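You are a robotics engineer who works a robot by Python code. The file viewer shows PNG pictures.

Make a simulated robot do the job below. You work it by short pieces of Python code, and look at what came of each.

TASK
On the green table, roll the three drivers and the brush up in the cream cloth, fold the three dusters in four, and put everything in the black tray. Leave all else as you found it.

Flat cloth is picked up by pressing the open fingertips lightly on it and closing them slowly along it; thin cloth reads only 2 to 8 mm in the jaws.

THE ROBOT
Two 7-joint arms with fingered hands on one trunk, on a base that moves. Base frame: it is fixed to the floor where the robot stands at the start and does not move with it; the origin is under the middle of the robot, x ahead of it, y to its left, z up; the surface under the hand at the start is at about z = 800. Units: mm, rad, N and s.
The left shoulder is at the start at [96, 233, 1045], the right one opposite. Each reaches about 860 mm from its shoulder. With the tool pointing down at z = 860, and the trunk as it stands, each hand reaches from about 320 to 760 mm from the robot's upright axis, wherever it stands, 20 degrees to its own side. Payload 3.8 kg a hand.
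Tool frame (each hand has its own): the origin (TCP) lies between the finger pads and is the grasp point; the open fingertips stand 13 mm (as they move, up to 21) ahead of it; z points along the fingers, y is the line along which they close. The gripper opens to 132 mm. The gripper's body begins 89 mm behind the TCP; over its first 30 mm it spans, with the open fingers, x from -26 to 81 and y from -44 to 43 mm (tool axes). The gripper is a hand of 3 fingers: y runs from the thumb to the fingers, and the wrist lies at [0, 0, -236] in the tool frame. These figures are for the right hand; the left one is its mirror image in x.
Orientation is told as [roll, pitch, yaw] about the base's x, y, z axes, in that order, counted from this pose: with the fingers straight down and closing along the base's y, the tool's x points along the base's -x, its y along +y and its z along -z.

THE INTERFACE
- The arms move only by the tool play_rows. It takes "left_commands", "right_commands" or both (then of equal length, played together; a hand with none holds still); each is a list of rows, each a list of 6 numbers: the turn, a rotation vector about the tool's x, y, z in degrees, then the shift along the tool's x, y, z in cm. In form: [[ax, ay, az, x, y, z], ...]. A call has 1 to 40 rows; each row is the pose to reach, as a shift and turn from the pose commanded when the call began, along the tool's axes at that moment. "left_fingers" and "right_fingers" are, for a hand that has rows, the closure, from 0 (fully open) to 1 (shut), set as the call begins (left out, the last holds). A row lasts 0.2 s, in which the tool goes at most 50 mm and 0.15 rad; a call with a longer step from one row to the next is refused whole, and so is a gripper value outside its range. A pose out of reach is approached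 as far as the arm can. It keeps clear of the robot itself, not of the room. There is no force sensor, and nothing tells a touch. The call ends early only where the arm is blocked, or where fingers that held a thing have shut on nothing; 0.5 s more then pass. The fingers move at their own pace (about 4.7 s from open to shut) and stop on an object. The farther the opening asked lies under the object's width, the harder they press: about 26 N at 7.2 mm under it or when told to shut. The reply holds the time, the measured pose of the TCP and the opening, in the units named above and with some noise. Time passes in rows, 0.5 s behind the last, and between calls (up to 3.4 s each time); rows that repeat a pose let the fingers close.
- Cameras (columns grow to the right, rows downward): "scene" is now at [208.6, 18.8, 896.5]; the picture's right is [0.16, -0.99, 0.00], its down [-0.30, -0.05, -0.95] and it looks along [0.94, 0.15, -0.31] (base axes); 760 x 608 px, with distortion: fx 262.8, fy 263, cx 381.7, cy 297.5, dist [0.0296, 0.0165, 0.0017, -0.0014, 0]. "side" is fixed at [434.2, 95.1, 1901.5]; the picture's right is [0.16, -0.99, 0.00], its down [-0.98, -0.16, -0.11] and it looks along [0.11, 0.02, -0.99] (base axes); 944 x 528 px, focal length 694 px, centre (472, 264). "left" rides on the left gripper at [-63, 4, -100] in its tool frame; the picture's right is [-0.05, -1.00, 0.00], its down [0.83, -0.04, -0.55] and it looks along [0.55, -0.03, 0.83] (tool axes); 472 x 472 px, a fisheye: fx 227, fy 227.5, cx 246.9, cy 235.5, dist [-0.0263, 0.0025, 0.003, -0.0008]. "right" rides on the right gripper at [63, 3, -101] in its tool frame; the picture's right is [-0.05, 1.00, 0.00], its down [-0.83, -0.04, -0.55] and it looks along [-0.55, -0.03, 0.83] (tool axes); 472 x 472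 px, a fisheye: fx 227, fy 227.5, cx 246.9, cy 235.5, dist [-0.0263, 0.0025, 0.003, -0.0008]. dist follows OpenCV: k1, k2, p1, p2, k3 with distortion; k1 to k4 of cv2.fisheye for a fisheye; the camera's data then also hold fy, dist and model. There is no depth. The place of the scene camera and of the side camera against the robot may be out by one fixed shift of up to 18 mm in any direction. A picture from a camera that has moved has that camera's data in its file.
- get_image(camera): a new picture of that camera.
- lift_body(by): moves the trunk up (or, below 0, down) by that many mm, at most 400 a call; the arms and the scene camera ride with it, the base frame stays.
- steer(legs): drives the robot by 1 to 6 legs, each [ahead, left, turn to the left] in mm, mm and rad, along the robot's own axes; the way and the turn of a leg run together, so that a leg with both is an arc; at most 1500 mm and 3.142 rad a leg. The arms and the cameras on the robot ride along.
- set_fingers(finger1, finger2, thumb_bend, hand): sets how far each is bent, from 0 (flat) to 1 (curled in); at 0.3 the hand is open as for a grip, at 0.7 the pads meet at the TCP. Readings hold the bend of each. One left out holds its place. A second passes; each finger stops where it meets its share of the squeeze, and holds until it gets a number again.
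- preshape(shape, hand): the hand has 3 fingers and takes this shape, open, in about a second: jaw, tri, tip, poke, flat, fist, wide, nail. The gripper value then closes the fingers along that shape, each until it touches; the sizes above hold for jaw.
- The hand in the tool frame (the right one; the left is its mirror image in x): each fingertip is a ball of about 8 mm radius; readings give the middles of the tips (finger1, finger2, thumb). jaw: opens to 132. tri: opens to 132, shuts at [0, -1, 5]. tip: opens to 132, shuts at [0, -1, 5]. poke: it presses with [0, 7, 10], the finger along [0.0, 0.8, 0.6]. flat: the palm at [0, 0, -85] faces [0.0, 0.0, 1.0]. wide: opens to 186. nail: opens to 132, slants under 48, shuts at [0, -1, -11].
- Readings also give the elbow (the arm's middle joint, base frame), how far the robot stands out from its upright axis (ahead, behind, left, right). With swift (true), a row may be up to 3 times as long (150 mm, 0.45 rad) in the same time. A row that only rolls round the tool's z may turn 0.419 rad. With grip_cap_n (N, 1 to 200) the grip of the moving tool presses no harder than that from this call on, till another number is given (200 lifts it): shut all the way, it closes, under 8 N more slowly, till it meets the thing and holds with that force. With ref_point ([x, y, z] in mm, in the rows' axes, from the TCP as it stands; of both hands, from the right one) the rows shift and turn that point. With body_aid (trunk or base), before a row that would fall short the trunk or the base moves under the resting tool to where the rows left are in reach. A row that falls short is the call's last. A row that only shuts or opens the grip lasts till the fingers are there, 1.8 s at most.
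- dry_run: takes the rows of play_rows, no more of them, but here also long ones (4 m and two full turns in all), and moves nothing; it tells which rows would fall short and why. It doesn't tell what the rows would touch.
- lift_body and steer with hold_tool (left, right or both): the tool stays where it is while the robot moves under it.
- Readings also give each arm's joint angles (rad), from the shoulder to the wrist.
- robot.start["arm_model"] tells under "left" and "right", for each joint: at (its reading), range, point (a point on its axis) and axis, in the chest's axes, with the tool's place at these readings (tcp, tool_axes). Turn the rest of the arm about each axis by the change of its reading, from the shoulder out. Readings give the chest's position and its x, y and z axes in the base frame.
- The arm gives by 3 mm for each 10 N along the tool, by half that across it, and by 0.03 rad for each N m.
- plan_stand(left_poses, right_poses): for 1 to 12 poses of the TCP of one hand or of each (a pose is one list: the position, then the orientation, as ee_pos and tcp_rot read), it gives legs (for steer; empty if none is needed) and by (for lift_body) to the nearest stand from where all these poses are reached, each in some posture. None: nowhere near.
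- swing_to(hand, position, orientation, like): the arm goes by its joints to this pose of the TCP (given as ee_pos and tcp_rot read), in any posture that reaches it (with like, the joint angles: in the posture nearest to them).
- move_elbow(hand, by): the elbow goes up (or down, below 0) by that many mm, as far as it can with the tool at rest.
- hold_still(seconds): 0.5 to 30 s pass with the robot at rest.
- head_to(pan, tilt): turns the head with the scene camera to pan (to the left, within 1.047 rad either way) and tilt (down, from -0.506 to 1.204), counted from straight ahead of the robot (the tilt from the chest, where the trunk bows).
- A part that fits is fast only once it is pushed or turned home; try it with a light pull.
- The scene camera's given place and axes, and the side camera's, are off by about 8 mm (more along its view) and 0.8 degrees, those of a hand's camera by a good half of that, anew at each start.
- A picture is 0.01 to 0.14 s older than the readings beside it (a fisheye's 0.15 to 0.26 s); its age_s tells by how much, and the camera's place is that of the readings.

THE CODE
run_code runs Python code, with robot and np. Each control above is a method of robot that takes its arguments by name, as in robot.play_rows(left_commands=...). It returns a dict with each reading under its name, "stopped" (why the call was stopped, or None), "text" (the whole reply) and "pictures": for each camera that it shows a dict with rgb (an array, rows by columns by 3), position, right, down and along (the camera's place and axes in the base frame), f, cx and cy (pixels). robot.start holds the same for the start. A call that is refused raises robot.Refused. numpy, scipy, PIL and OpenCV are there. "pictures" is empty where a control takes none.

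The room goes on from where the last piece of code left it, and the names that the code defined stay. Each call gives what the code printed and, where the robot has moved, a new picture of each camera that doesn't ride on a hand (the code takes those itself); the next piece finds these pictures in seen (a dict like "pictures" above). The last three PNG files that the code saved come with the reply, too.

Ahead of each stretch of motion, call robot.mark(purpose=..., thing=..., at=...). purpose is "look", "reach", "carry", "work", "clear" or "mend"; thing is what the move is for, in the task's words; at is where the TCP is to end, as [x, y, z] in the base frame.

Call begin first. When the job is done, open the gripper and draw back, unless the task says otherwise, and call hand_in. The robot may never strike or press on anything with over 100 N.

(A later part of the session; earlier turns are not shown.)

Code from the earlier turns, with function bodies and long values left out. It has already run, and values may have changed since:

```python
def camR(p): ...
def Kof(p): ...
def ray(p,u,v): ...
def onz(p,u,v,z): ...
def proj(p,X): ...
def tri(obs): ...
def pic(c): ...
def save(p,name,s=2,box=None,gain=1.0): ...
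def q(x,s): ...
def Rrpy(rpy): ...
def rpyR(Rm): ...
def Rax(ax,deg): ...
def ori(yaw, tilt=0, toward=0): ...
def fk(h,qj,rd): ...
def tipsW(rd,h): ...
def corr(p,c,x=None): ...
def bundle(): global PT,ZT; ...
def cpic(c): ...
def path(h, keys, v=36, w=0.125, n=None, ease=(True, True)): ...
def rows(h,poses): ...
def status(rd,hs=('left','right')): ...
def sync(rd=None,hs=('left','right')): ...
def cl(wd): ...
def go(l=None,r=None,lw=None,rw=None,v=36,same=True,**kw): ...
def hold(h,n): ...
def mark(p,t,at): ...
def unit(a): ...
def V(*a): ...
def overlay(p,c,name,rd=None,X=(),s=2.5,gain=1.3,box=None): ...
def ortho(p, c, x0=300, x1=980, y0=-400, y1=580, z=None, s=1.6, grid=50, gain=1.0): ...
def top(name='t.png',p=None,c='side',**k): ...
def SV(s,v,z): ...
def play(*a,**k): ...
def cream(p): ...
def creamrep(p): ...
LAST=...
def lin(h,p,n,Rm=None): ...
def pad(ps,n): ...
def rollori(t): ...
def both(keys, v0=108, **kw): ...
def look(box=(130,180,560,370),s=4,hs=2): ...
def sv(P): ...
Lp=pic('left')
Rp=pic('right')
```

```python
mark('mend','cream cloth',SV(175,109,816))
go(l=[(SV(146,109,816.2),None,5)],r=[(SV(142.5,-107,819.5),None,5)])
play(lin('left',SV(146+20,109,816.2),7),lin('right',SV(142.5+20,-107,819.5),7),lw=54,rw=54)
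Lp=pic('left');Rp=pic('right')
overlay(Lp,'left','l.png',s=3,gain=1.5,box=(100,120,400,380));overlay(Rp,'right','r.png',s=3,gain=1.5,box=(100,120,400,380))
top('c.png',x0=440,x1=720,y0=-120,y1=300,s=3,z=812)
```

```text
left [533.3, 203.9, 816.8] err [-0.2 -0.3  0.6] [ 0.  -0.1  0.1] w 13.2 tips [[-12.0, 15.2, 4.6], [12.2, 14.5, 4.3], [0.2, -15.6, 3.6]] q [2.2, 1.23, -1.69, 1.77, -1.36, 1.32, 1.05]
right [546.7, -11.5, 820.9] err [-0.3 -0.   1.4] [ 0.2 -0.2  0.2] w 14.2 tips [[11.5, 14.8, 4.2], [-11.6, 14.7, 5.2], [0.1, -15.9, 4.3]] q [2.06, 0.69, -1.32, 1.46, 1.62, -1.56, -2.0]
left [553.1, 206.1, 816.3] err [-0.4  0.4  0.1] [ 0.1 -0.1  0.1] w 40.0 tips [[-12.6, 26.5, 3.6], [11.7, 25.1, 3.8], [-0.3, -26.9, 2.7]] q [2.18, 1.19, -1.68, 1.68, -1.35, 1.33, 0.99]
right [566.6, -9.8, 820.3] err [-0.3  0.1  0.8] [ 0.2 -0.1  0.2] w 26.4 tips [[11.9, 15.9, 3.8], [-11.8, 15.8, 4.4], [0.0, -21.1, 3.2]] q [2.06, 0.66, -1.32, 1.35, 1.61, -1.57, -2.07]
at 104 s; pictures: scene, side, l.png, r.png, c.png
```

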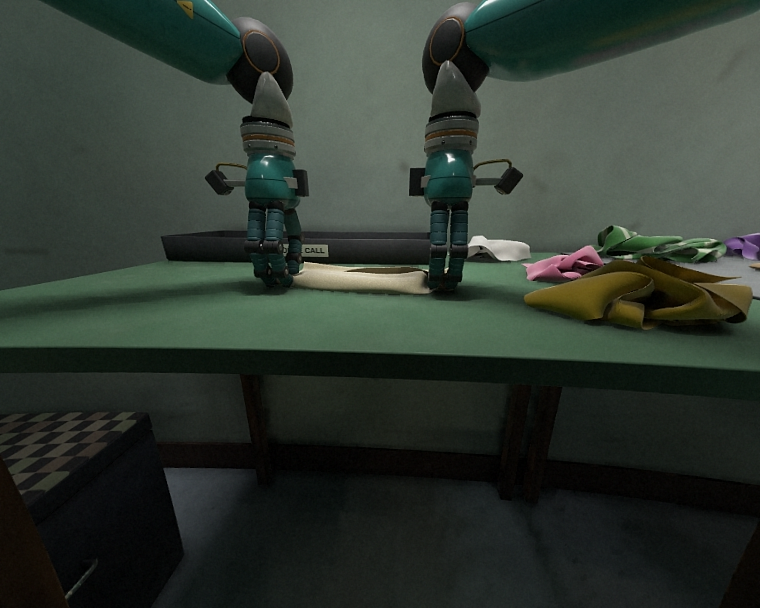

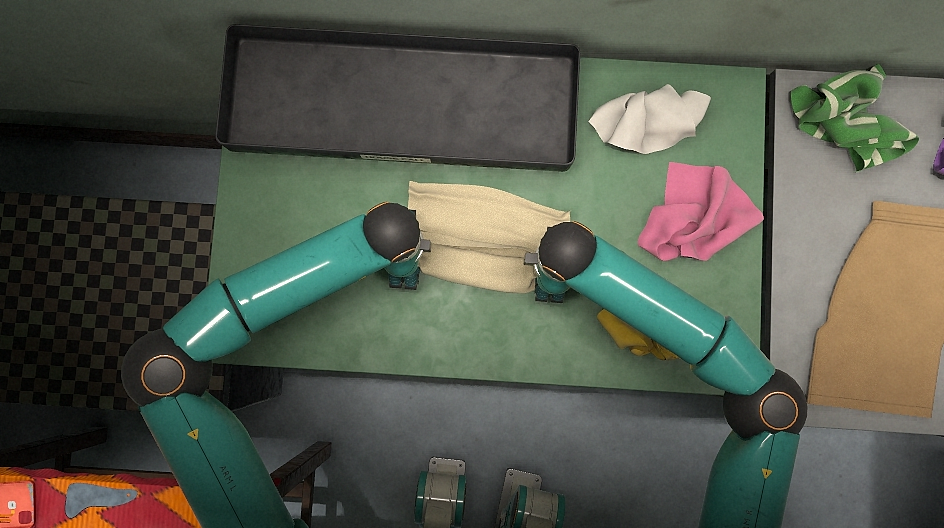

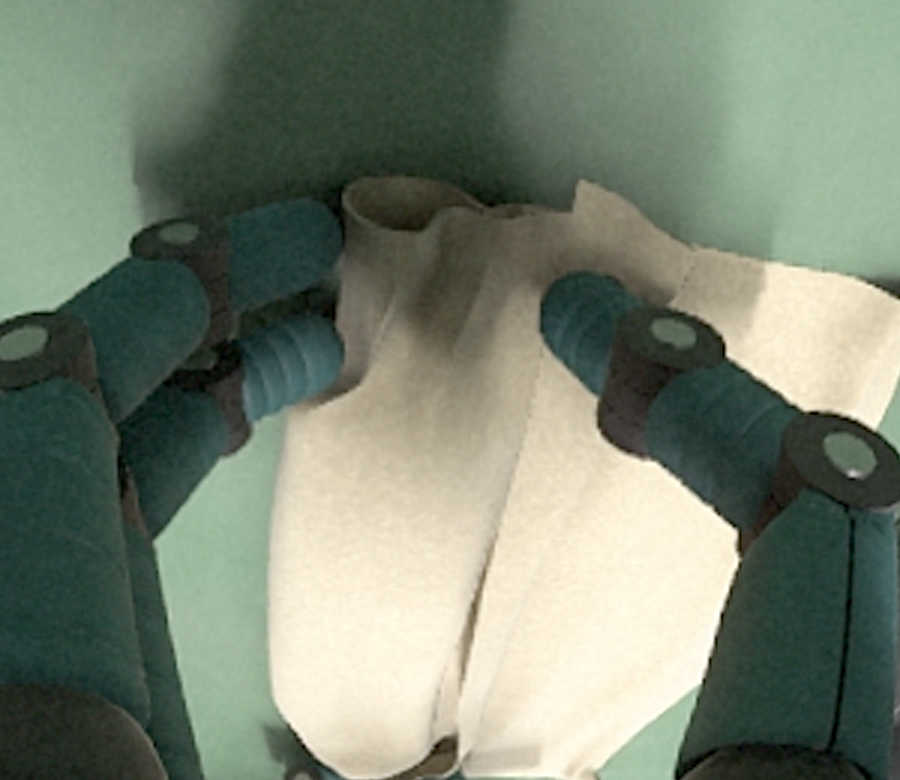

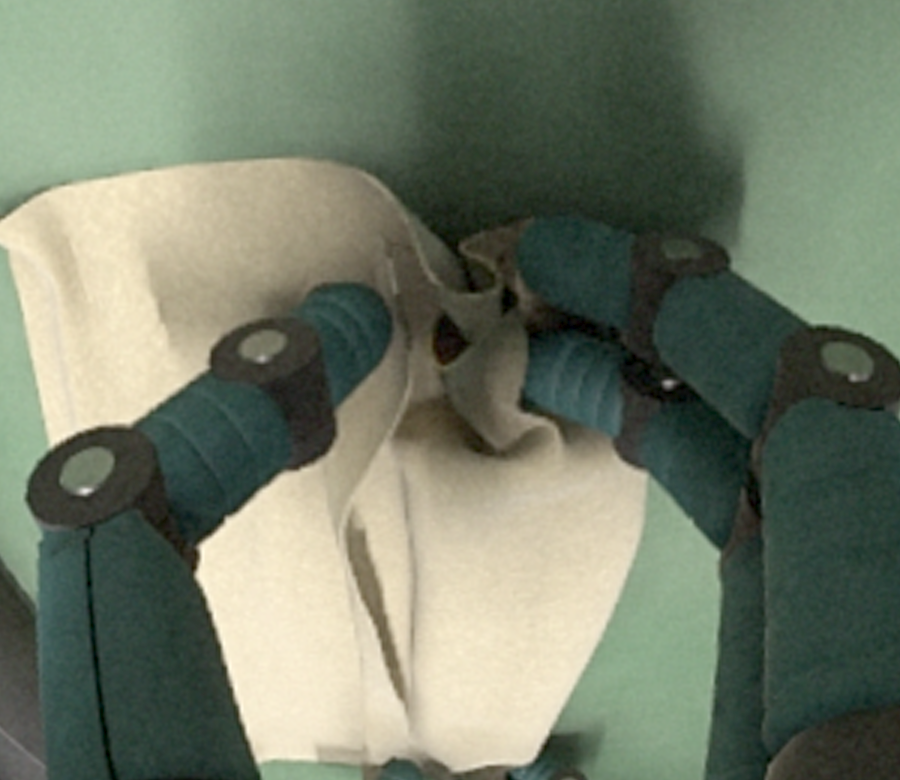

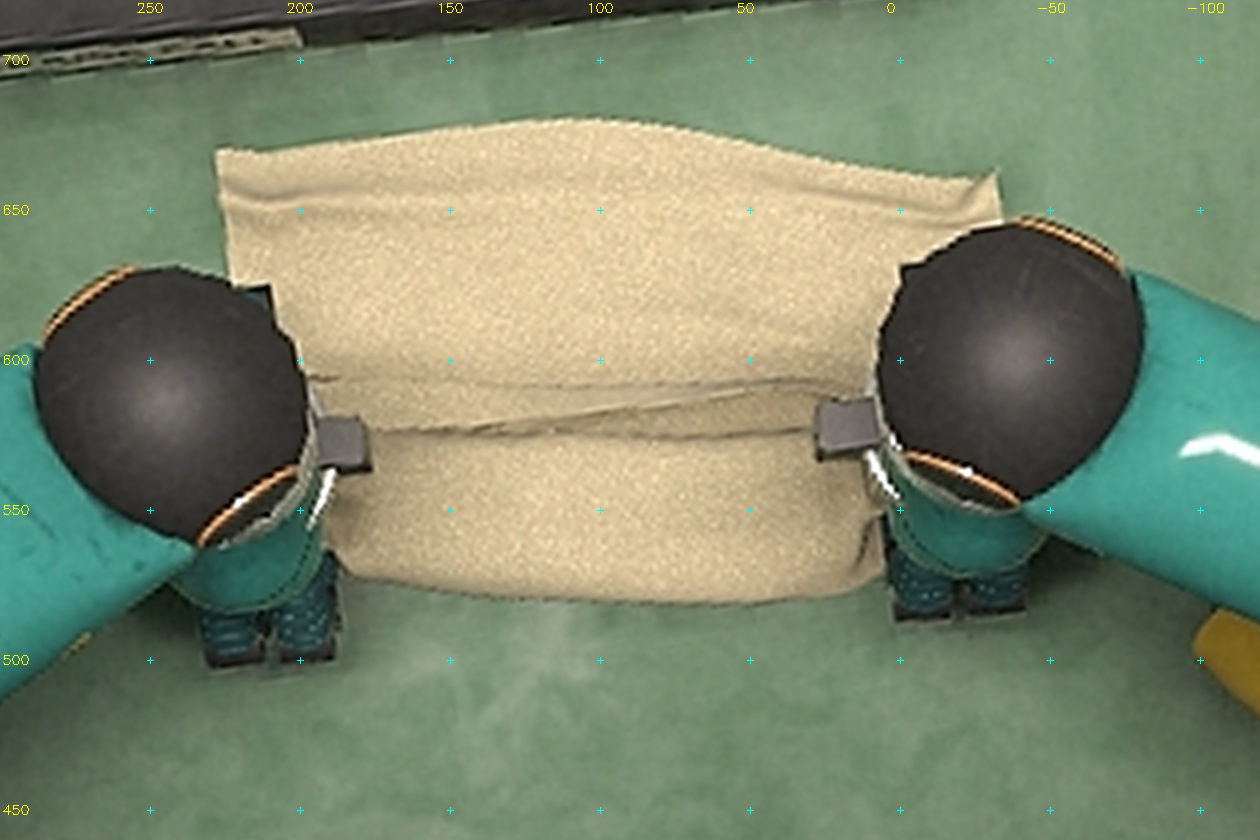

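```python
print(LAST['text'])
save(pic('scene'),'c.png',6,(230,230,490,320),gain=1.2)
Lp=pic('left');Rp=pic('right')
overlay(Lp,'left','l.png',s=2.5,gain=1.3);overlay(Rp,'right','r.png',s=5,gain=1.5,box=(130,140,340,400))
```

```text
clock: 103.7
left_ee_pos: [553.1, 206.1, 816.3]
left_tcp_rot: [-0.002, -0.001, 1.651]
left_grip_width: 40.0
left_shape: jaw
left_bend: [0.6, 0.6, 0.58]
left_fingertips: [[-12.6, 26.5, 3.6], [11.7, 25.1, 3.8], [-0.3, -26.9, 2.7]]
left_joint angles: [2.185, 1.194, -1.677, 1.682, -1.349, 1.333, 0.993]
left_elbow: [352.0, 417.9, 1116.1]
right_ee_pos: [566.6, -9.8, 820.3]
right_tcp_rot: [-0.002, -0.003, 1.653]
right_grip_width: 26.4
right_shape: jaw
right_bend: [0.66, 0.65, 0.61]
right_fingertips: [[11.9, 15.9, 3.8], [-11.8, 15.8, 4.4], [0.0, -21.1, 3.2]]
right_joint angles: [2.061, 0.656, -1.316, 1.354, 1.611, -1.569, -2.073]
right_elbow: [418.0, -269.8, 1054.9]
left joints allow a turn about the tool's z of: [4.014, -2.094]
right joints allow a turn about the tool's z of: [5.061, -0.873]
trunk travel left (down, up): [-336.0, 145.0]
robot x, y, heading: [1.2, -0.8, 0.001]
stands out: [630.0, 280.0, 500.0, 330.0]
chest position: [49.2, 0.0, 1036.5]
chest axes: [[0.8654, 0.0, -0.5011], [0.0, 1.0, 0.0], [0.5011, 0.0, 0.8654]]
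head pan, tilt: [0.157, 0.311]
at 104 s; pictures: c.png, l.png, r.png
```

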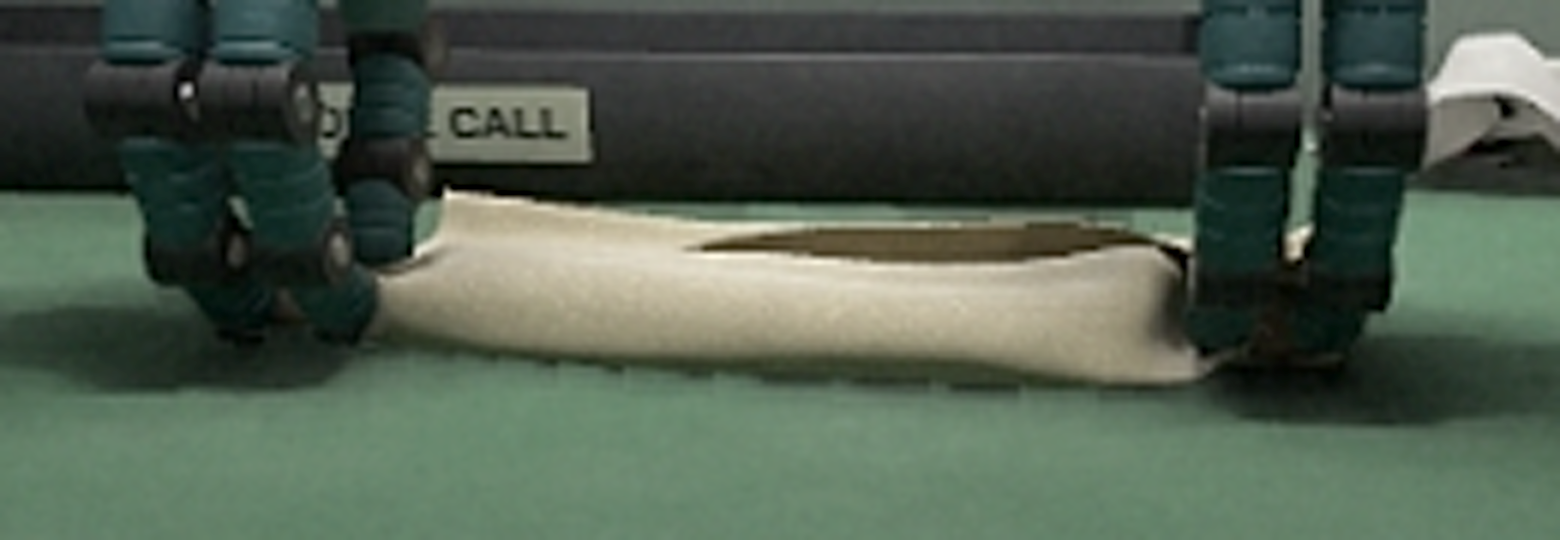

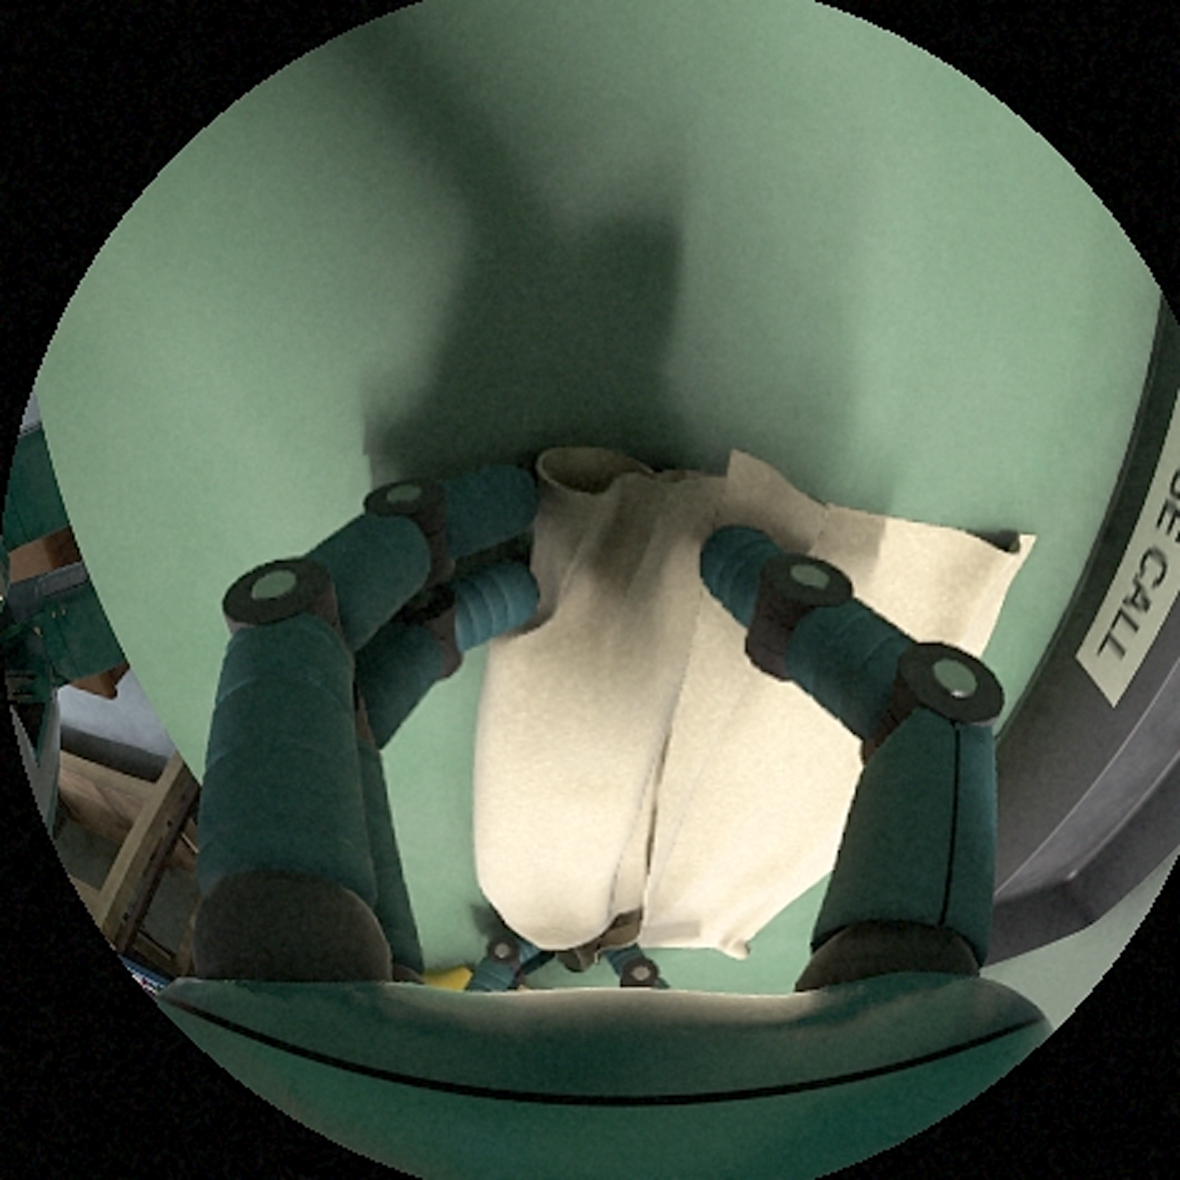

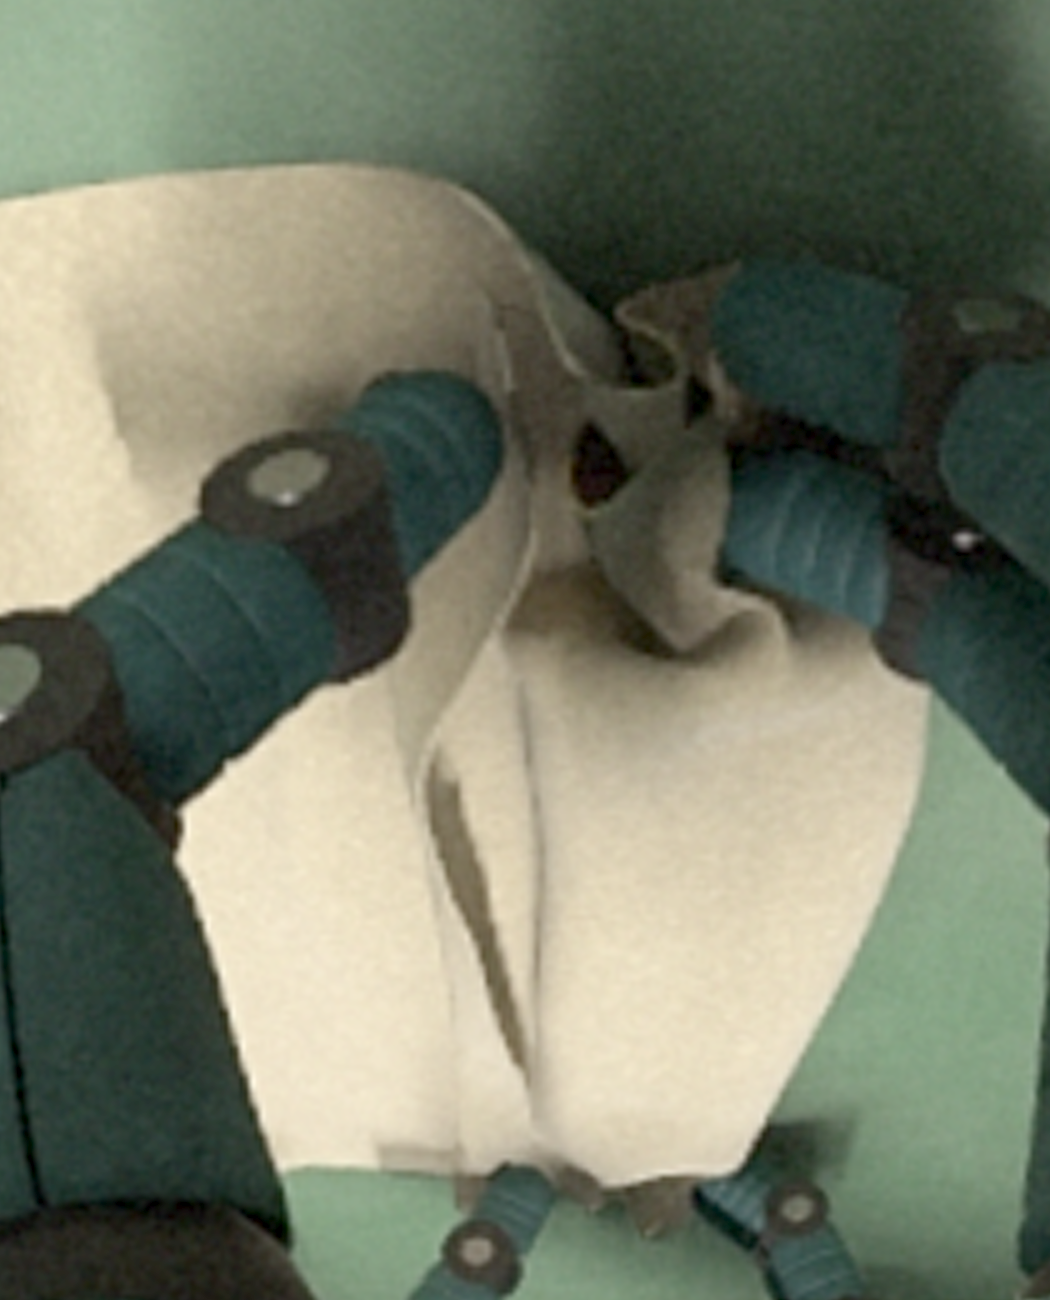

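```python
mark('clear','cream cloth',SV(215,108,852))
go(l=[(SV(167,109,820),None,1.2),(SV(176,110,838),None,8),(SV(215,110,856),None,14)],r=[(SV(161,-108,824),None,1.2),(SV(170,-109,843),None,8),(SV(215,-110,860),None,14)])
save(pic('scene'),'c.png',6,(230,230,490,320),gain=1.2)
Lp=pic('left');Rp=pic('right')
overlay(Lp,'left','l.png',s=2.5,gain=1.3);overlay(Rp,'right','r.png',s=2.5,gain=1.3)
top('c.png',x0=440,x1=720,y0=-120,y1=300,s=3,z=812)
```

```text
left [602.6, 210.6, 856.0] err [0.4 0.  0. ] [ 0.  -0.1  0.1] w 53.2 tips [[-11.9, 35.2, 5.3], [11.2, 35.2, 5.6], [0.7, -36.1, 4.1]] q [2.22, 1.11, -1.63, 1.42, -1.29, 1.44, 0.84]
right [618.8, -8.3, 860.8] err [-0.7  0.5  0.8] [0.3 0.  0.3] w 54.0 tips [[11.7, 34.0, 4.4], [-11.3, 35.1, 5.2], [0.6, -35.4, 4.4]] q [2.15, 0.55, -1.31, 1.01, 1.65, -1.63, -2.29]
at 107 s; pictures: scene, side, l.png, r.png, c.png
```

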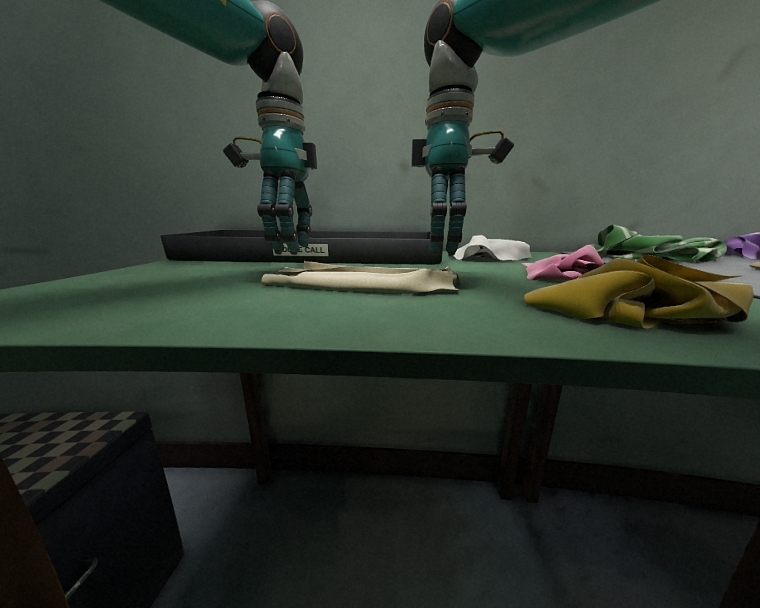

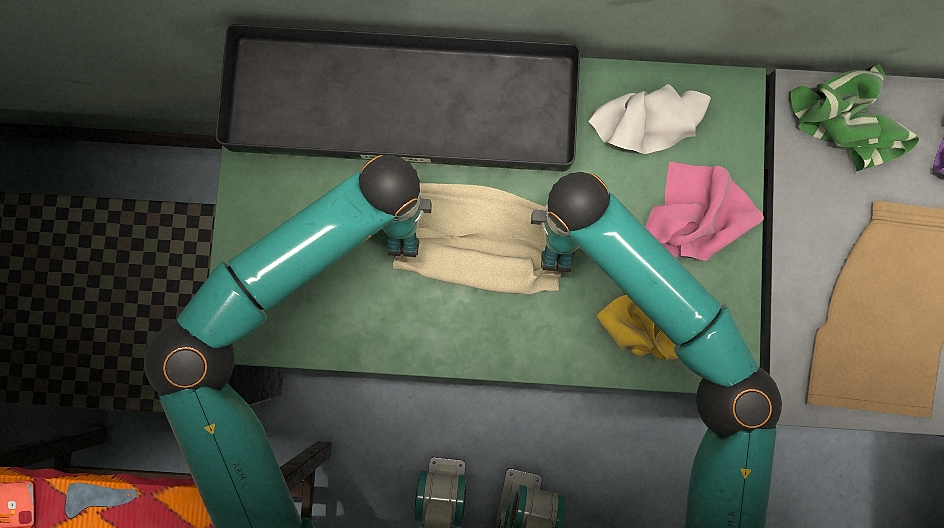

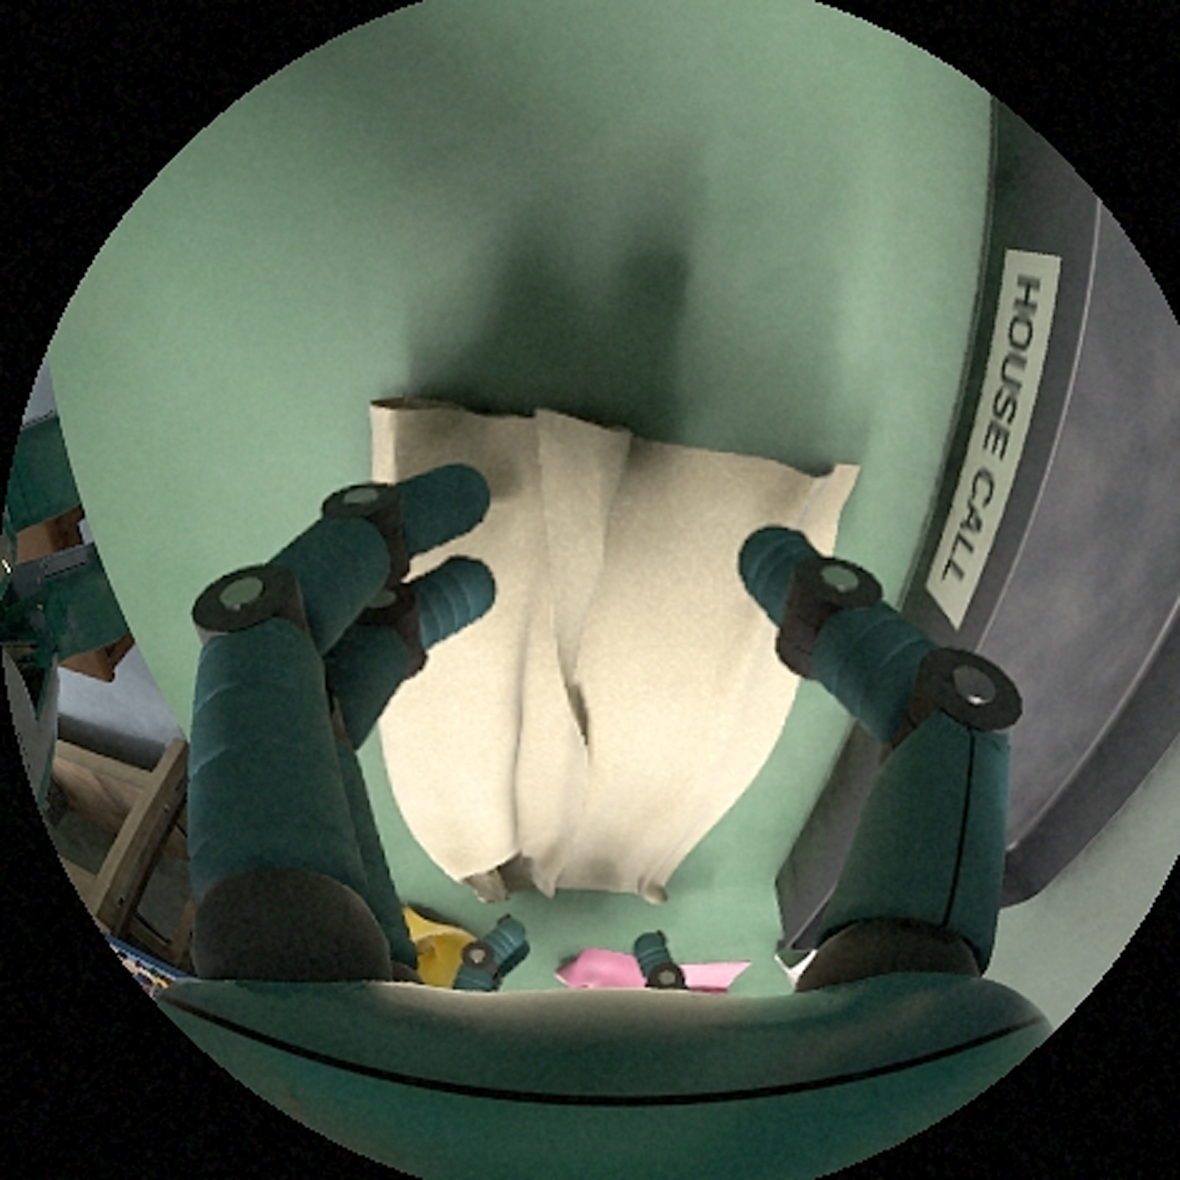

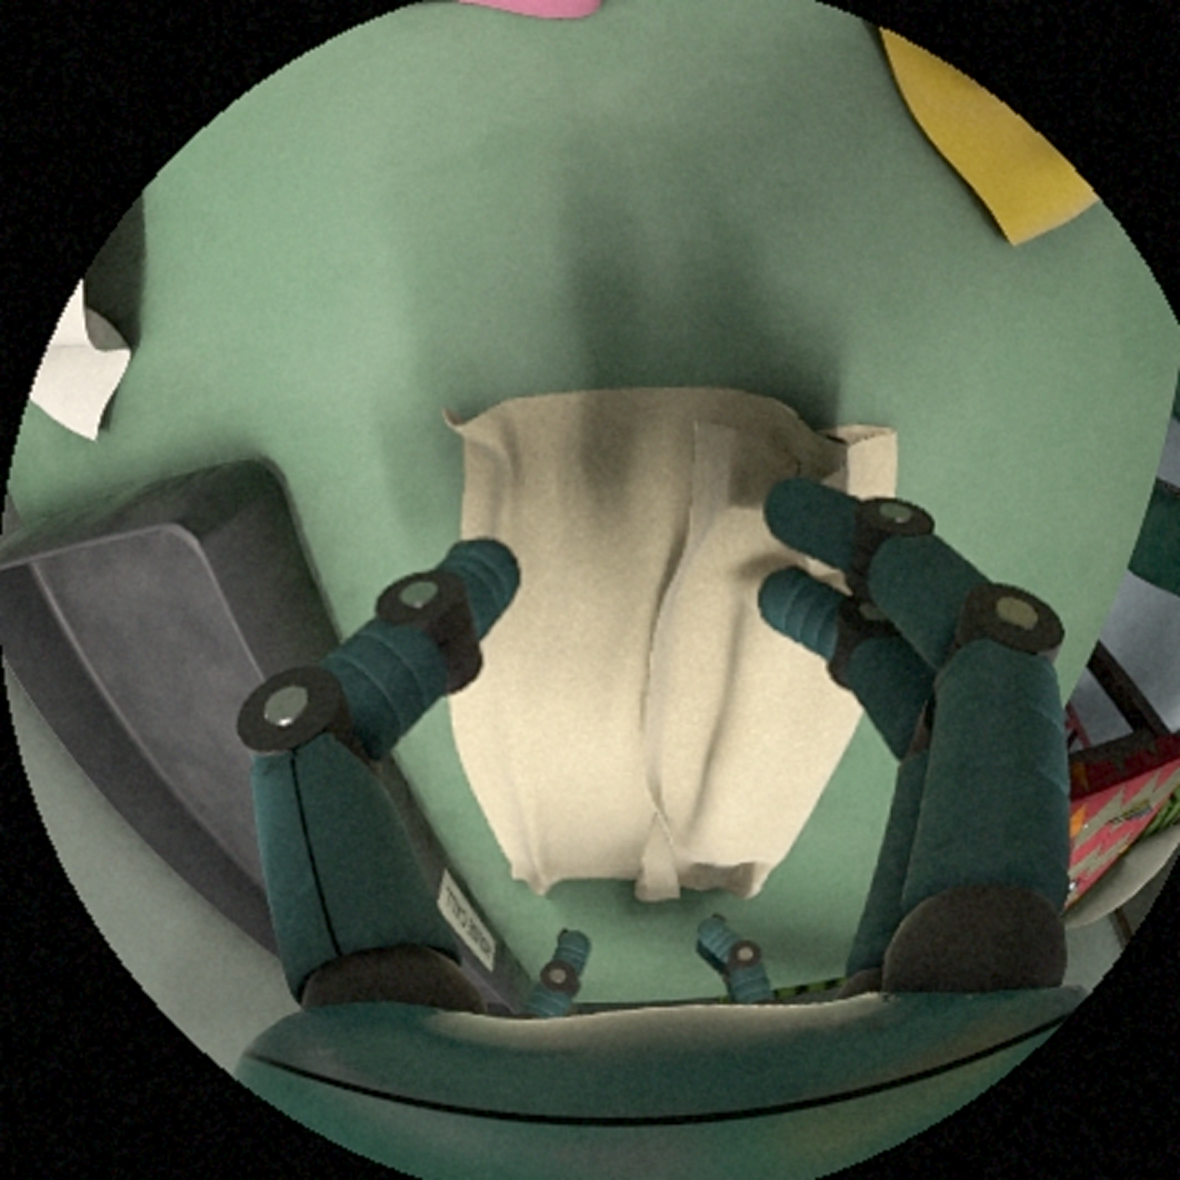

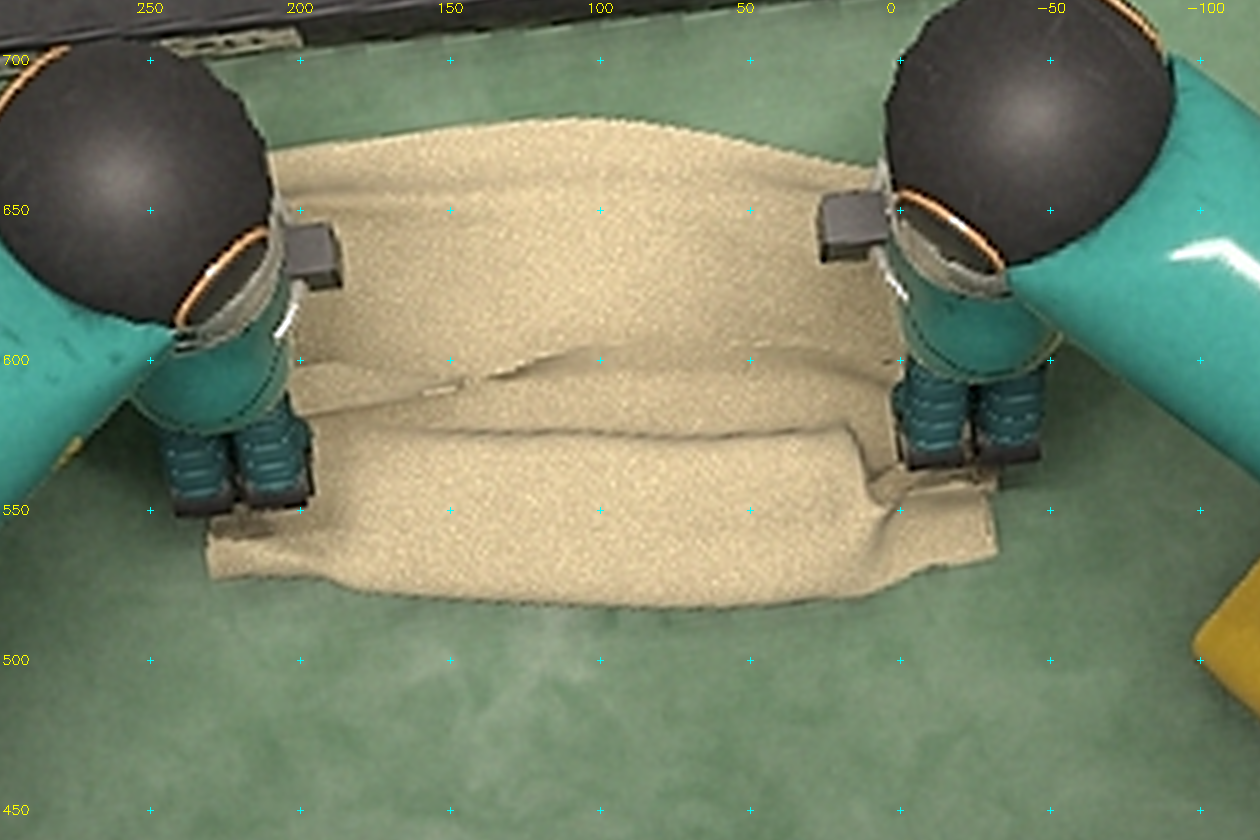

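```python
Lp=cpic('left');Rp=cpic('right')
print('L',[sv(onz(Lp,*q(u,2.5),805)) for u in[(858,465),(836,555),(815,478)]])
print('R',[sv(onz(Rp,*q(u,2.5),808)) for u in[(445,410),(464,450),(462,540),(520,398)]])
mark('reach','cream cloth',SV(250,108,815))
go(l=[(SV(246,107,836),None,8),(SV(251,106,815),None,5)],r=[(SV(234,-109,840),None,8),(SV(236,-109,818.5),None,5)],lw=26,rw=26,grip_cap_n=10)
overlay(pic('left'),'left','l.png',s=3,gain=1.5,box=(120,120,380,330));overlay(pic('right'),'right','r.png',s=3,gain=1.5,box=(120,120,380,330))
```

```text
L [array([289.3, 119.5, 805. ]), array([289.8,  87.6, 805. ]), array([276. , 113.5, 805. ])]
R [array([ 270.7, -135. ,  808. ]), array([ 266.9, -122.1,  808. ]), array([272.9, -92.1, 808. ]), array([ 248.2, -136.2,  808. ])]
left [638.1, 209.7, 816.6] err [-0.4  0.3  1.6] [ 0.  -0.2  0.1] w 25.4 tips [[-11.3, 21.4, 5.8], [12.8, 20.8, 5.4], [0.2, -21.1, 4.2]] q [2.15, 0.99, -1.66, 1.22, -1.3, 1.39, 0.73]
right [638.9, -5.5, 819.9] err [-1.5  0.6  1.4] [-0.2 -0.2  0.2] w 26.8 tips [[12.0, 21.8, 4.3], [-12.1, 20.4, 5.1], [0.2, -21.8, 4.0]] q [2.1, 0.46, -1.33, 0.85, 1.6, -1.58, -2.38]
at 109 s; pictures: scene, side, l.png, r.png
```

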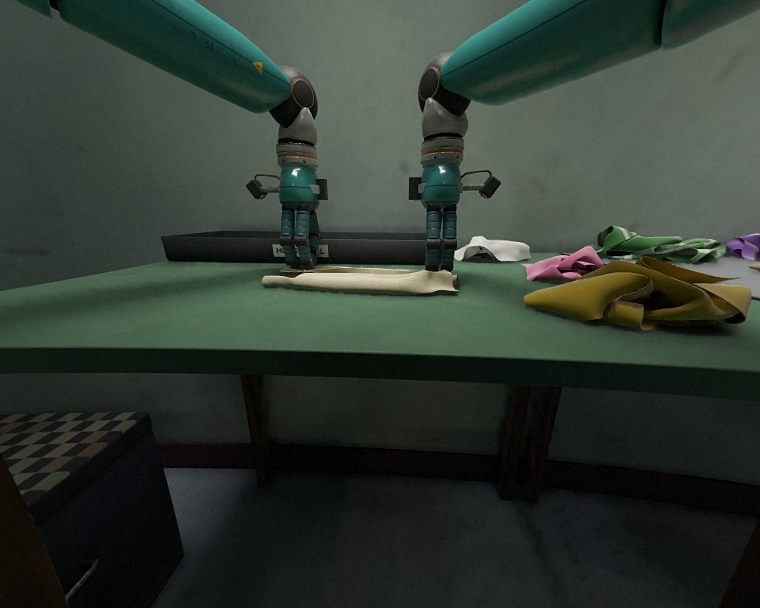

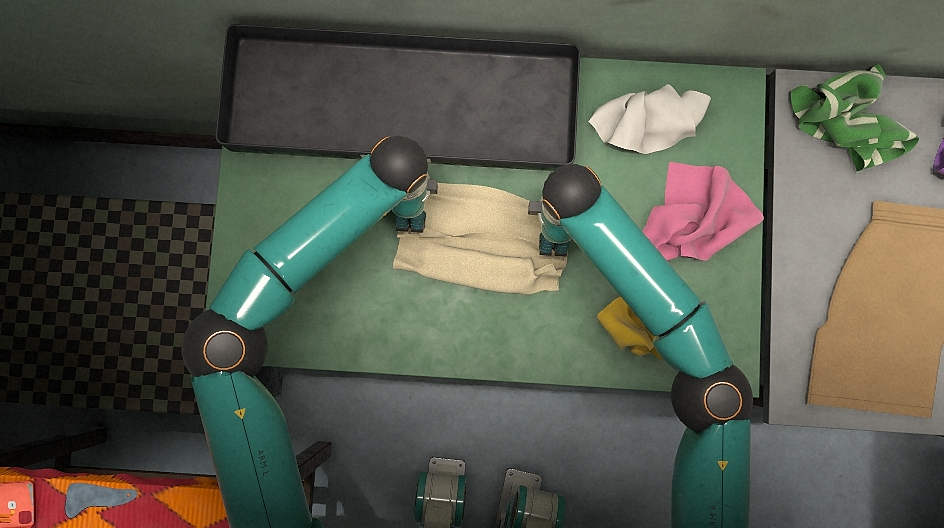

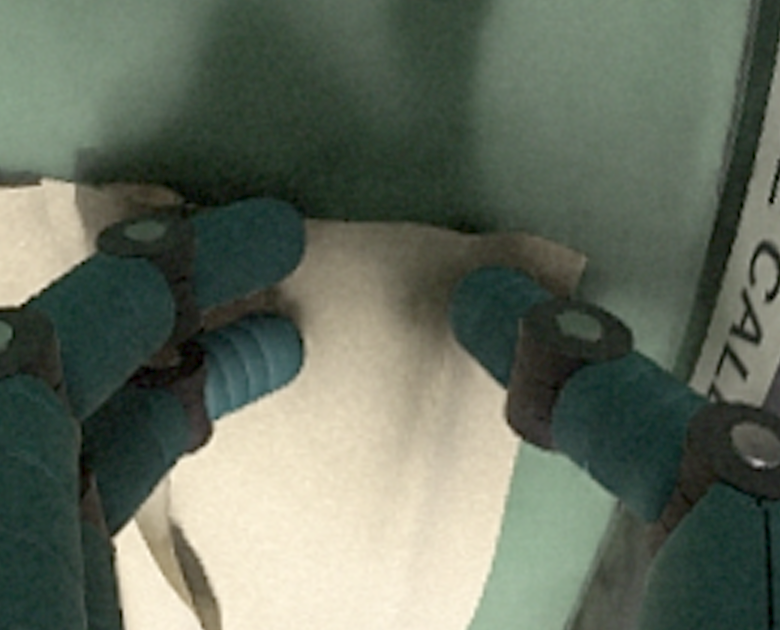

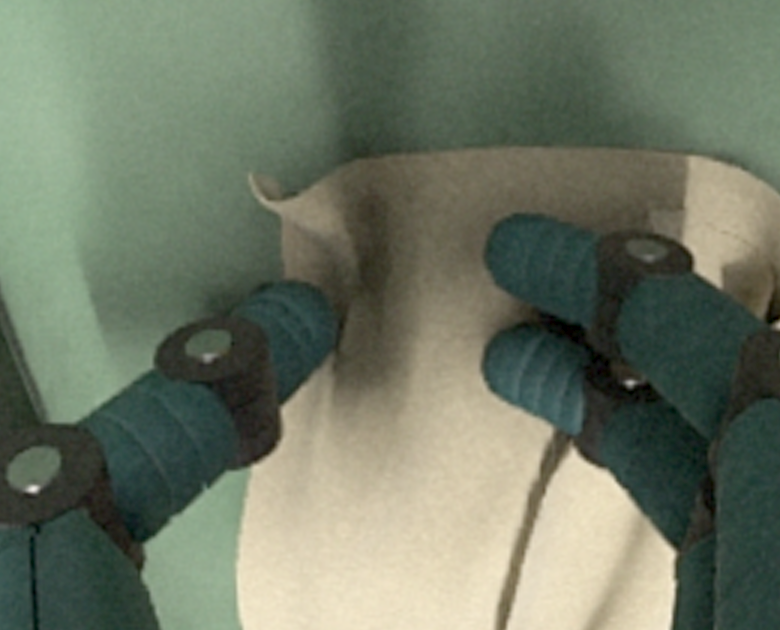

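```python
mark('work','cream cloth',SV(205,108,900))
play(pad(lin('left',SV(240,106,815),4),2),pad(lin('right',SV(225,-109,818.5),4),2),lw=0,rw=0,grip_cap_n=10)
go(l=[(SV(236,107,838),None,8),(SV(222,107,872),rollori(-8),9),(SV(206,107,898),rollori(-12),7)],r=[(SV(226,-109,841.5),None,8),(SV(218,-109,875.5),rollori(-8),9),(SV(204,-109,901.5),rollori(-12),7)])
save(pic('scene'),'c.png',6,(230,190,490,320),gain=1.2)
overlay(pic('left'),'left','l.png',s=2,gain=1.3);overlay(pic('right'),'right','r.png',s=2,gain=1.3)
```

```text
left [627.2, 208.0, 818.0] err [-0.3 -0.5  3. ] [-0.1 -0.3 -0. ] w 0.0 tips [[-12.2, 4.5, 6.0], [11.1, 5.2, 7.5], [0.4, -7.6, 5.5]] q [2.15, 1.02, -1.66, 1.29, -1.31, 1.38, 0.77]
right [628.6, -6.5, 821.0] err [-0.8  0.5  2.5] [-0.2 -0.2  0.2] w 0.0 tips [[12.4, 3.9, 6.0], [-11.9, 5.6, 5.2], [0.3, -7.9, 4.3]] q [2.09, 0.5, -1.32, 0.94, 1.6, -1.58, -2.33]
left [593.1, 206.3, 897.9] err [-0.4 -0.6 -0.1] [ 0.  -0.3  0.1] w 0.0 tips [[-11.2, 2.4, 4.5], [12.2, 3.9, 4.8], [0.2, -3.8, 3.8]] q [2.33, 1.23, -1.65, 1.69, -1.43, 1.35, 1.02]
right [608.1, -8.4, 902.3] err [-0.4  0.2  0.8] [0.1 0.1 0.2] w 0.0 tips [[11.7, 4.1, 6.9], [-12.8, -0.6, 2.4], [1.1, -6.5, 5.9]] q [2.2, 0.7, -1.31, 1.35, 1.55, -1.56, -2.08]
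at 116 s; pictures: scene, side, c.png, l.png, r.png
```

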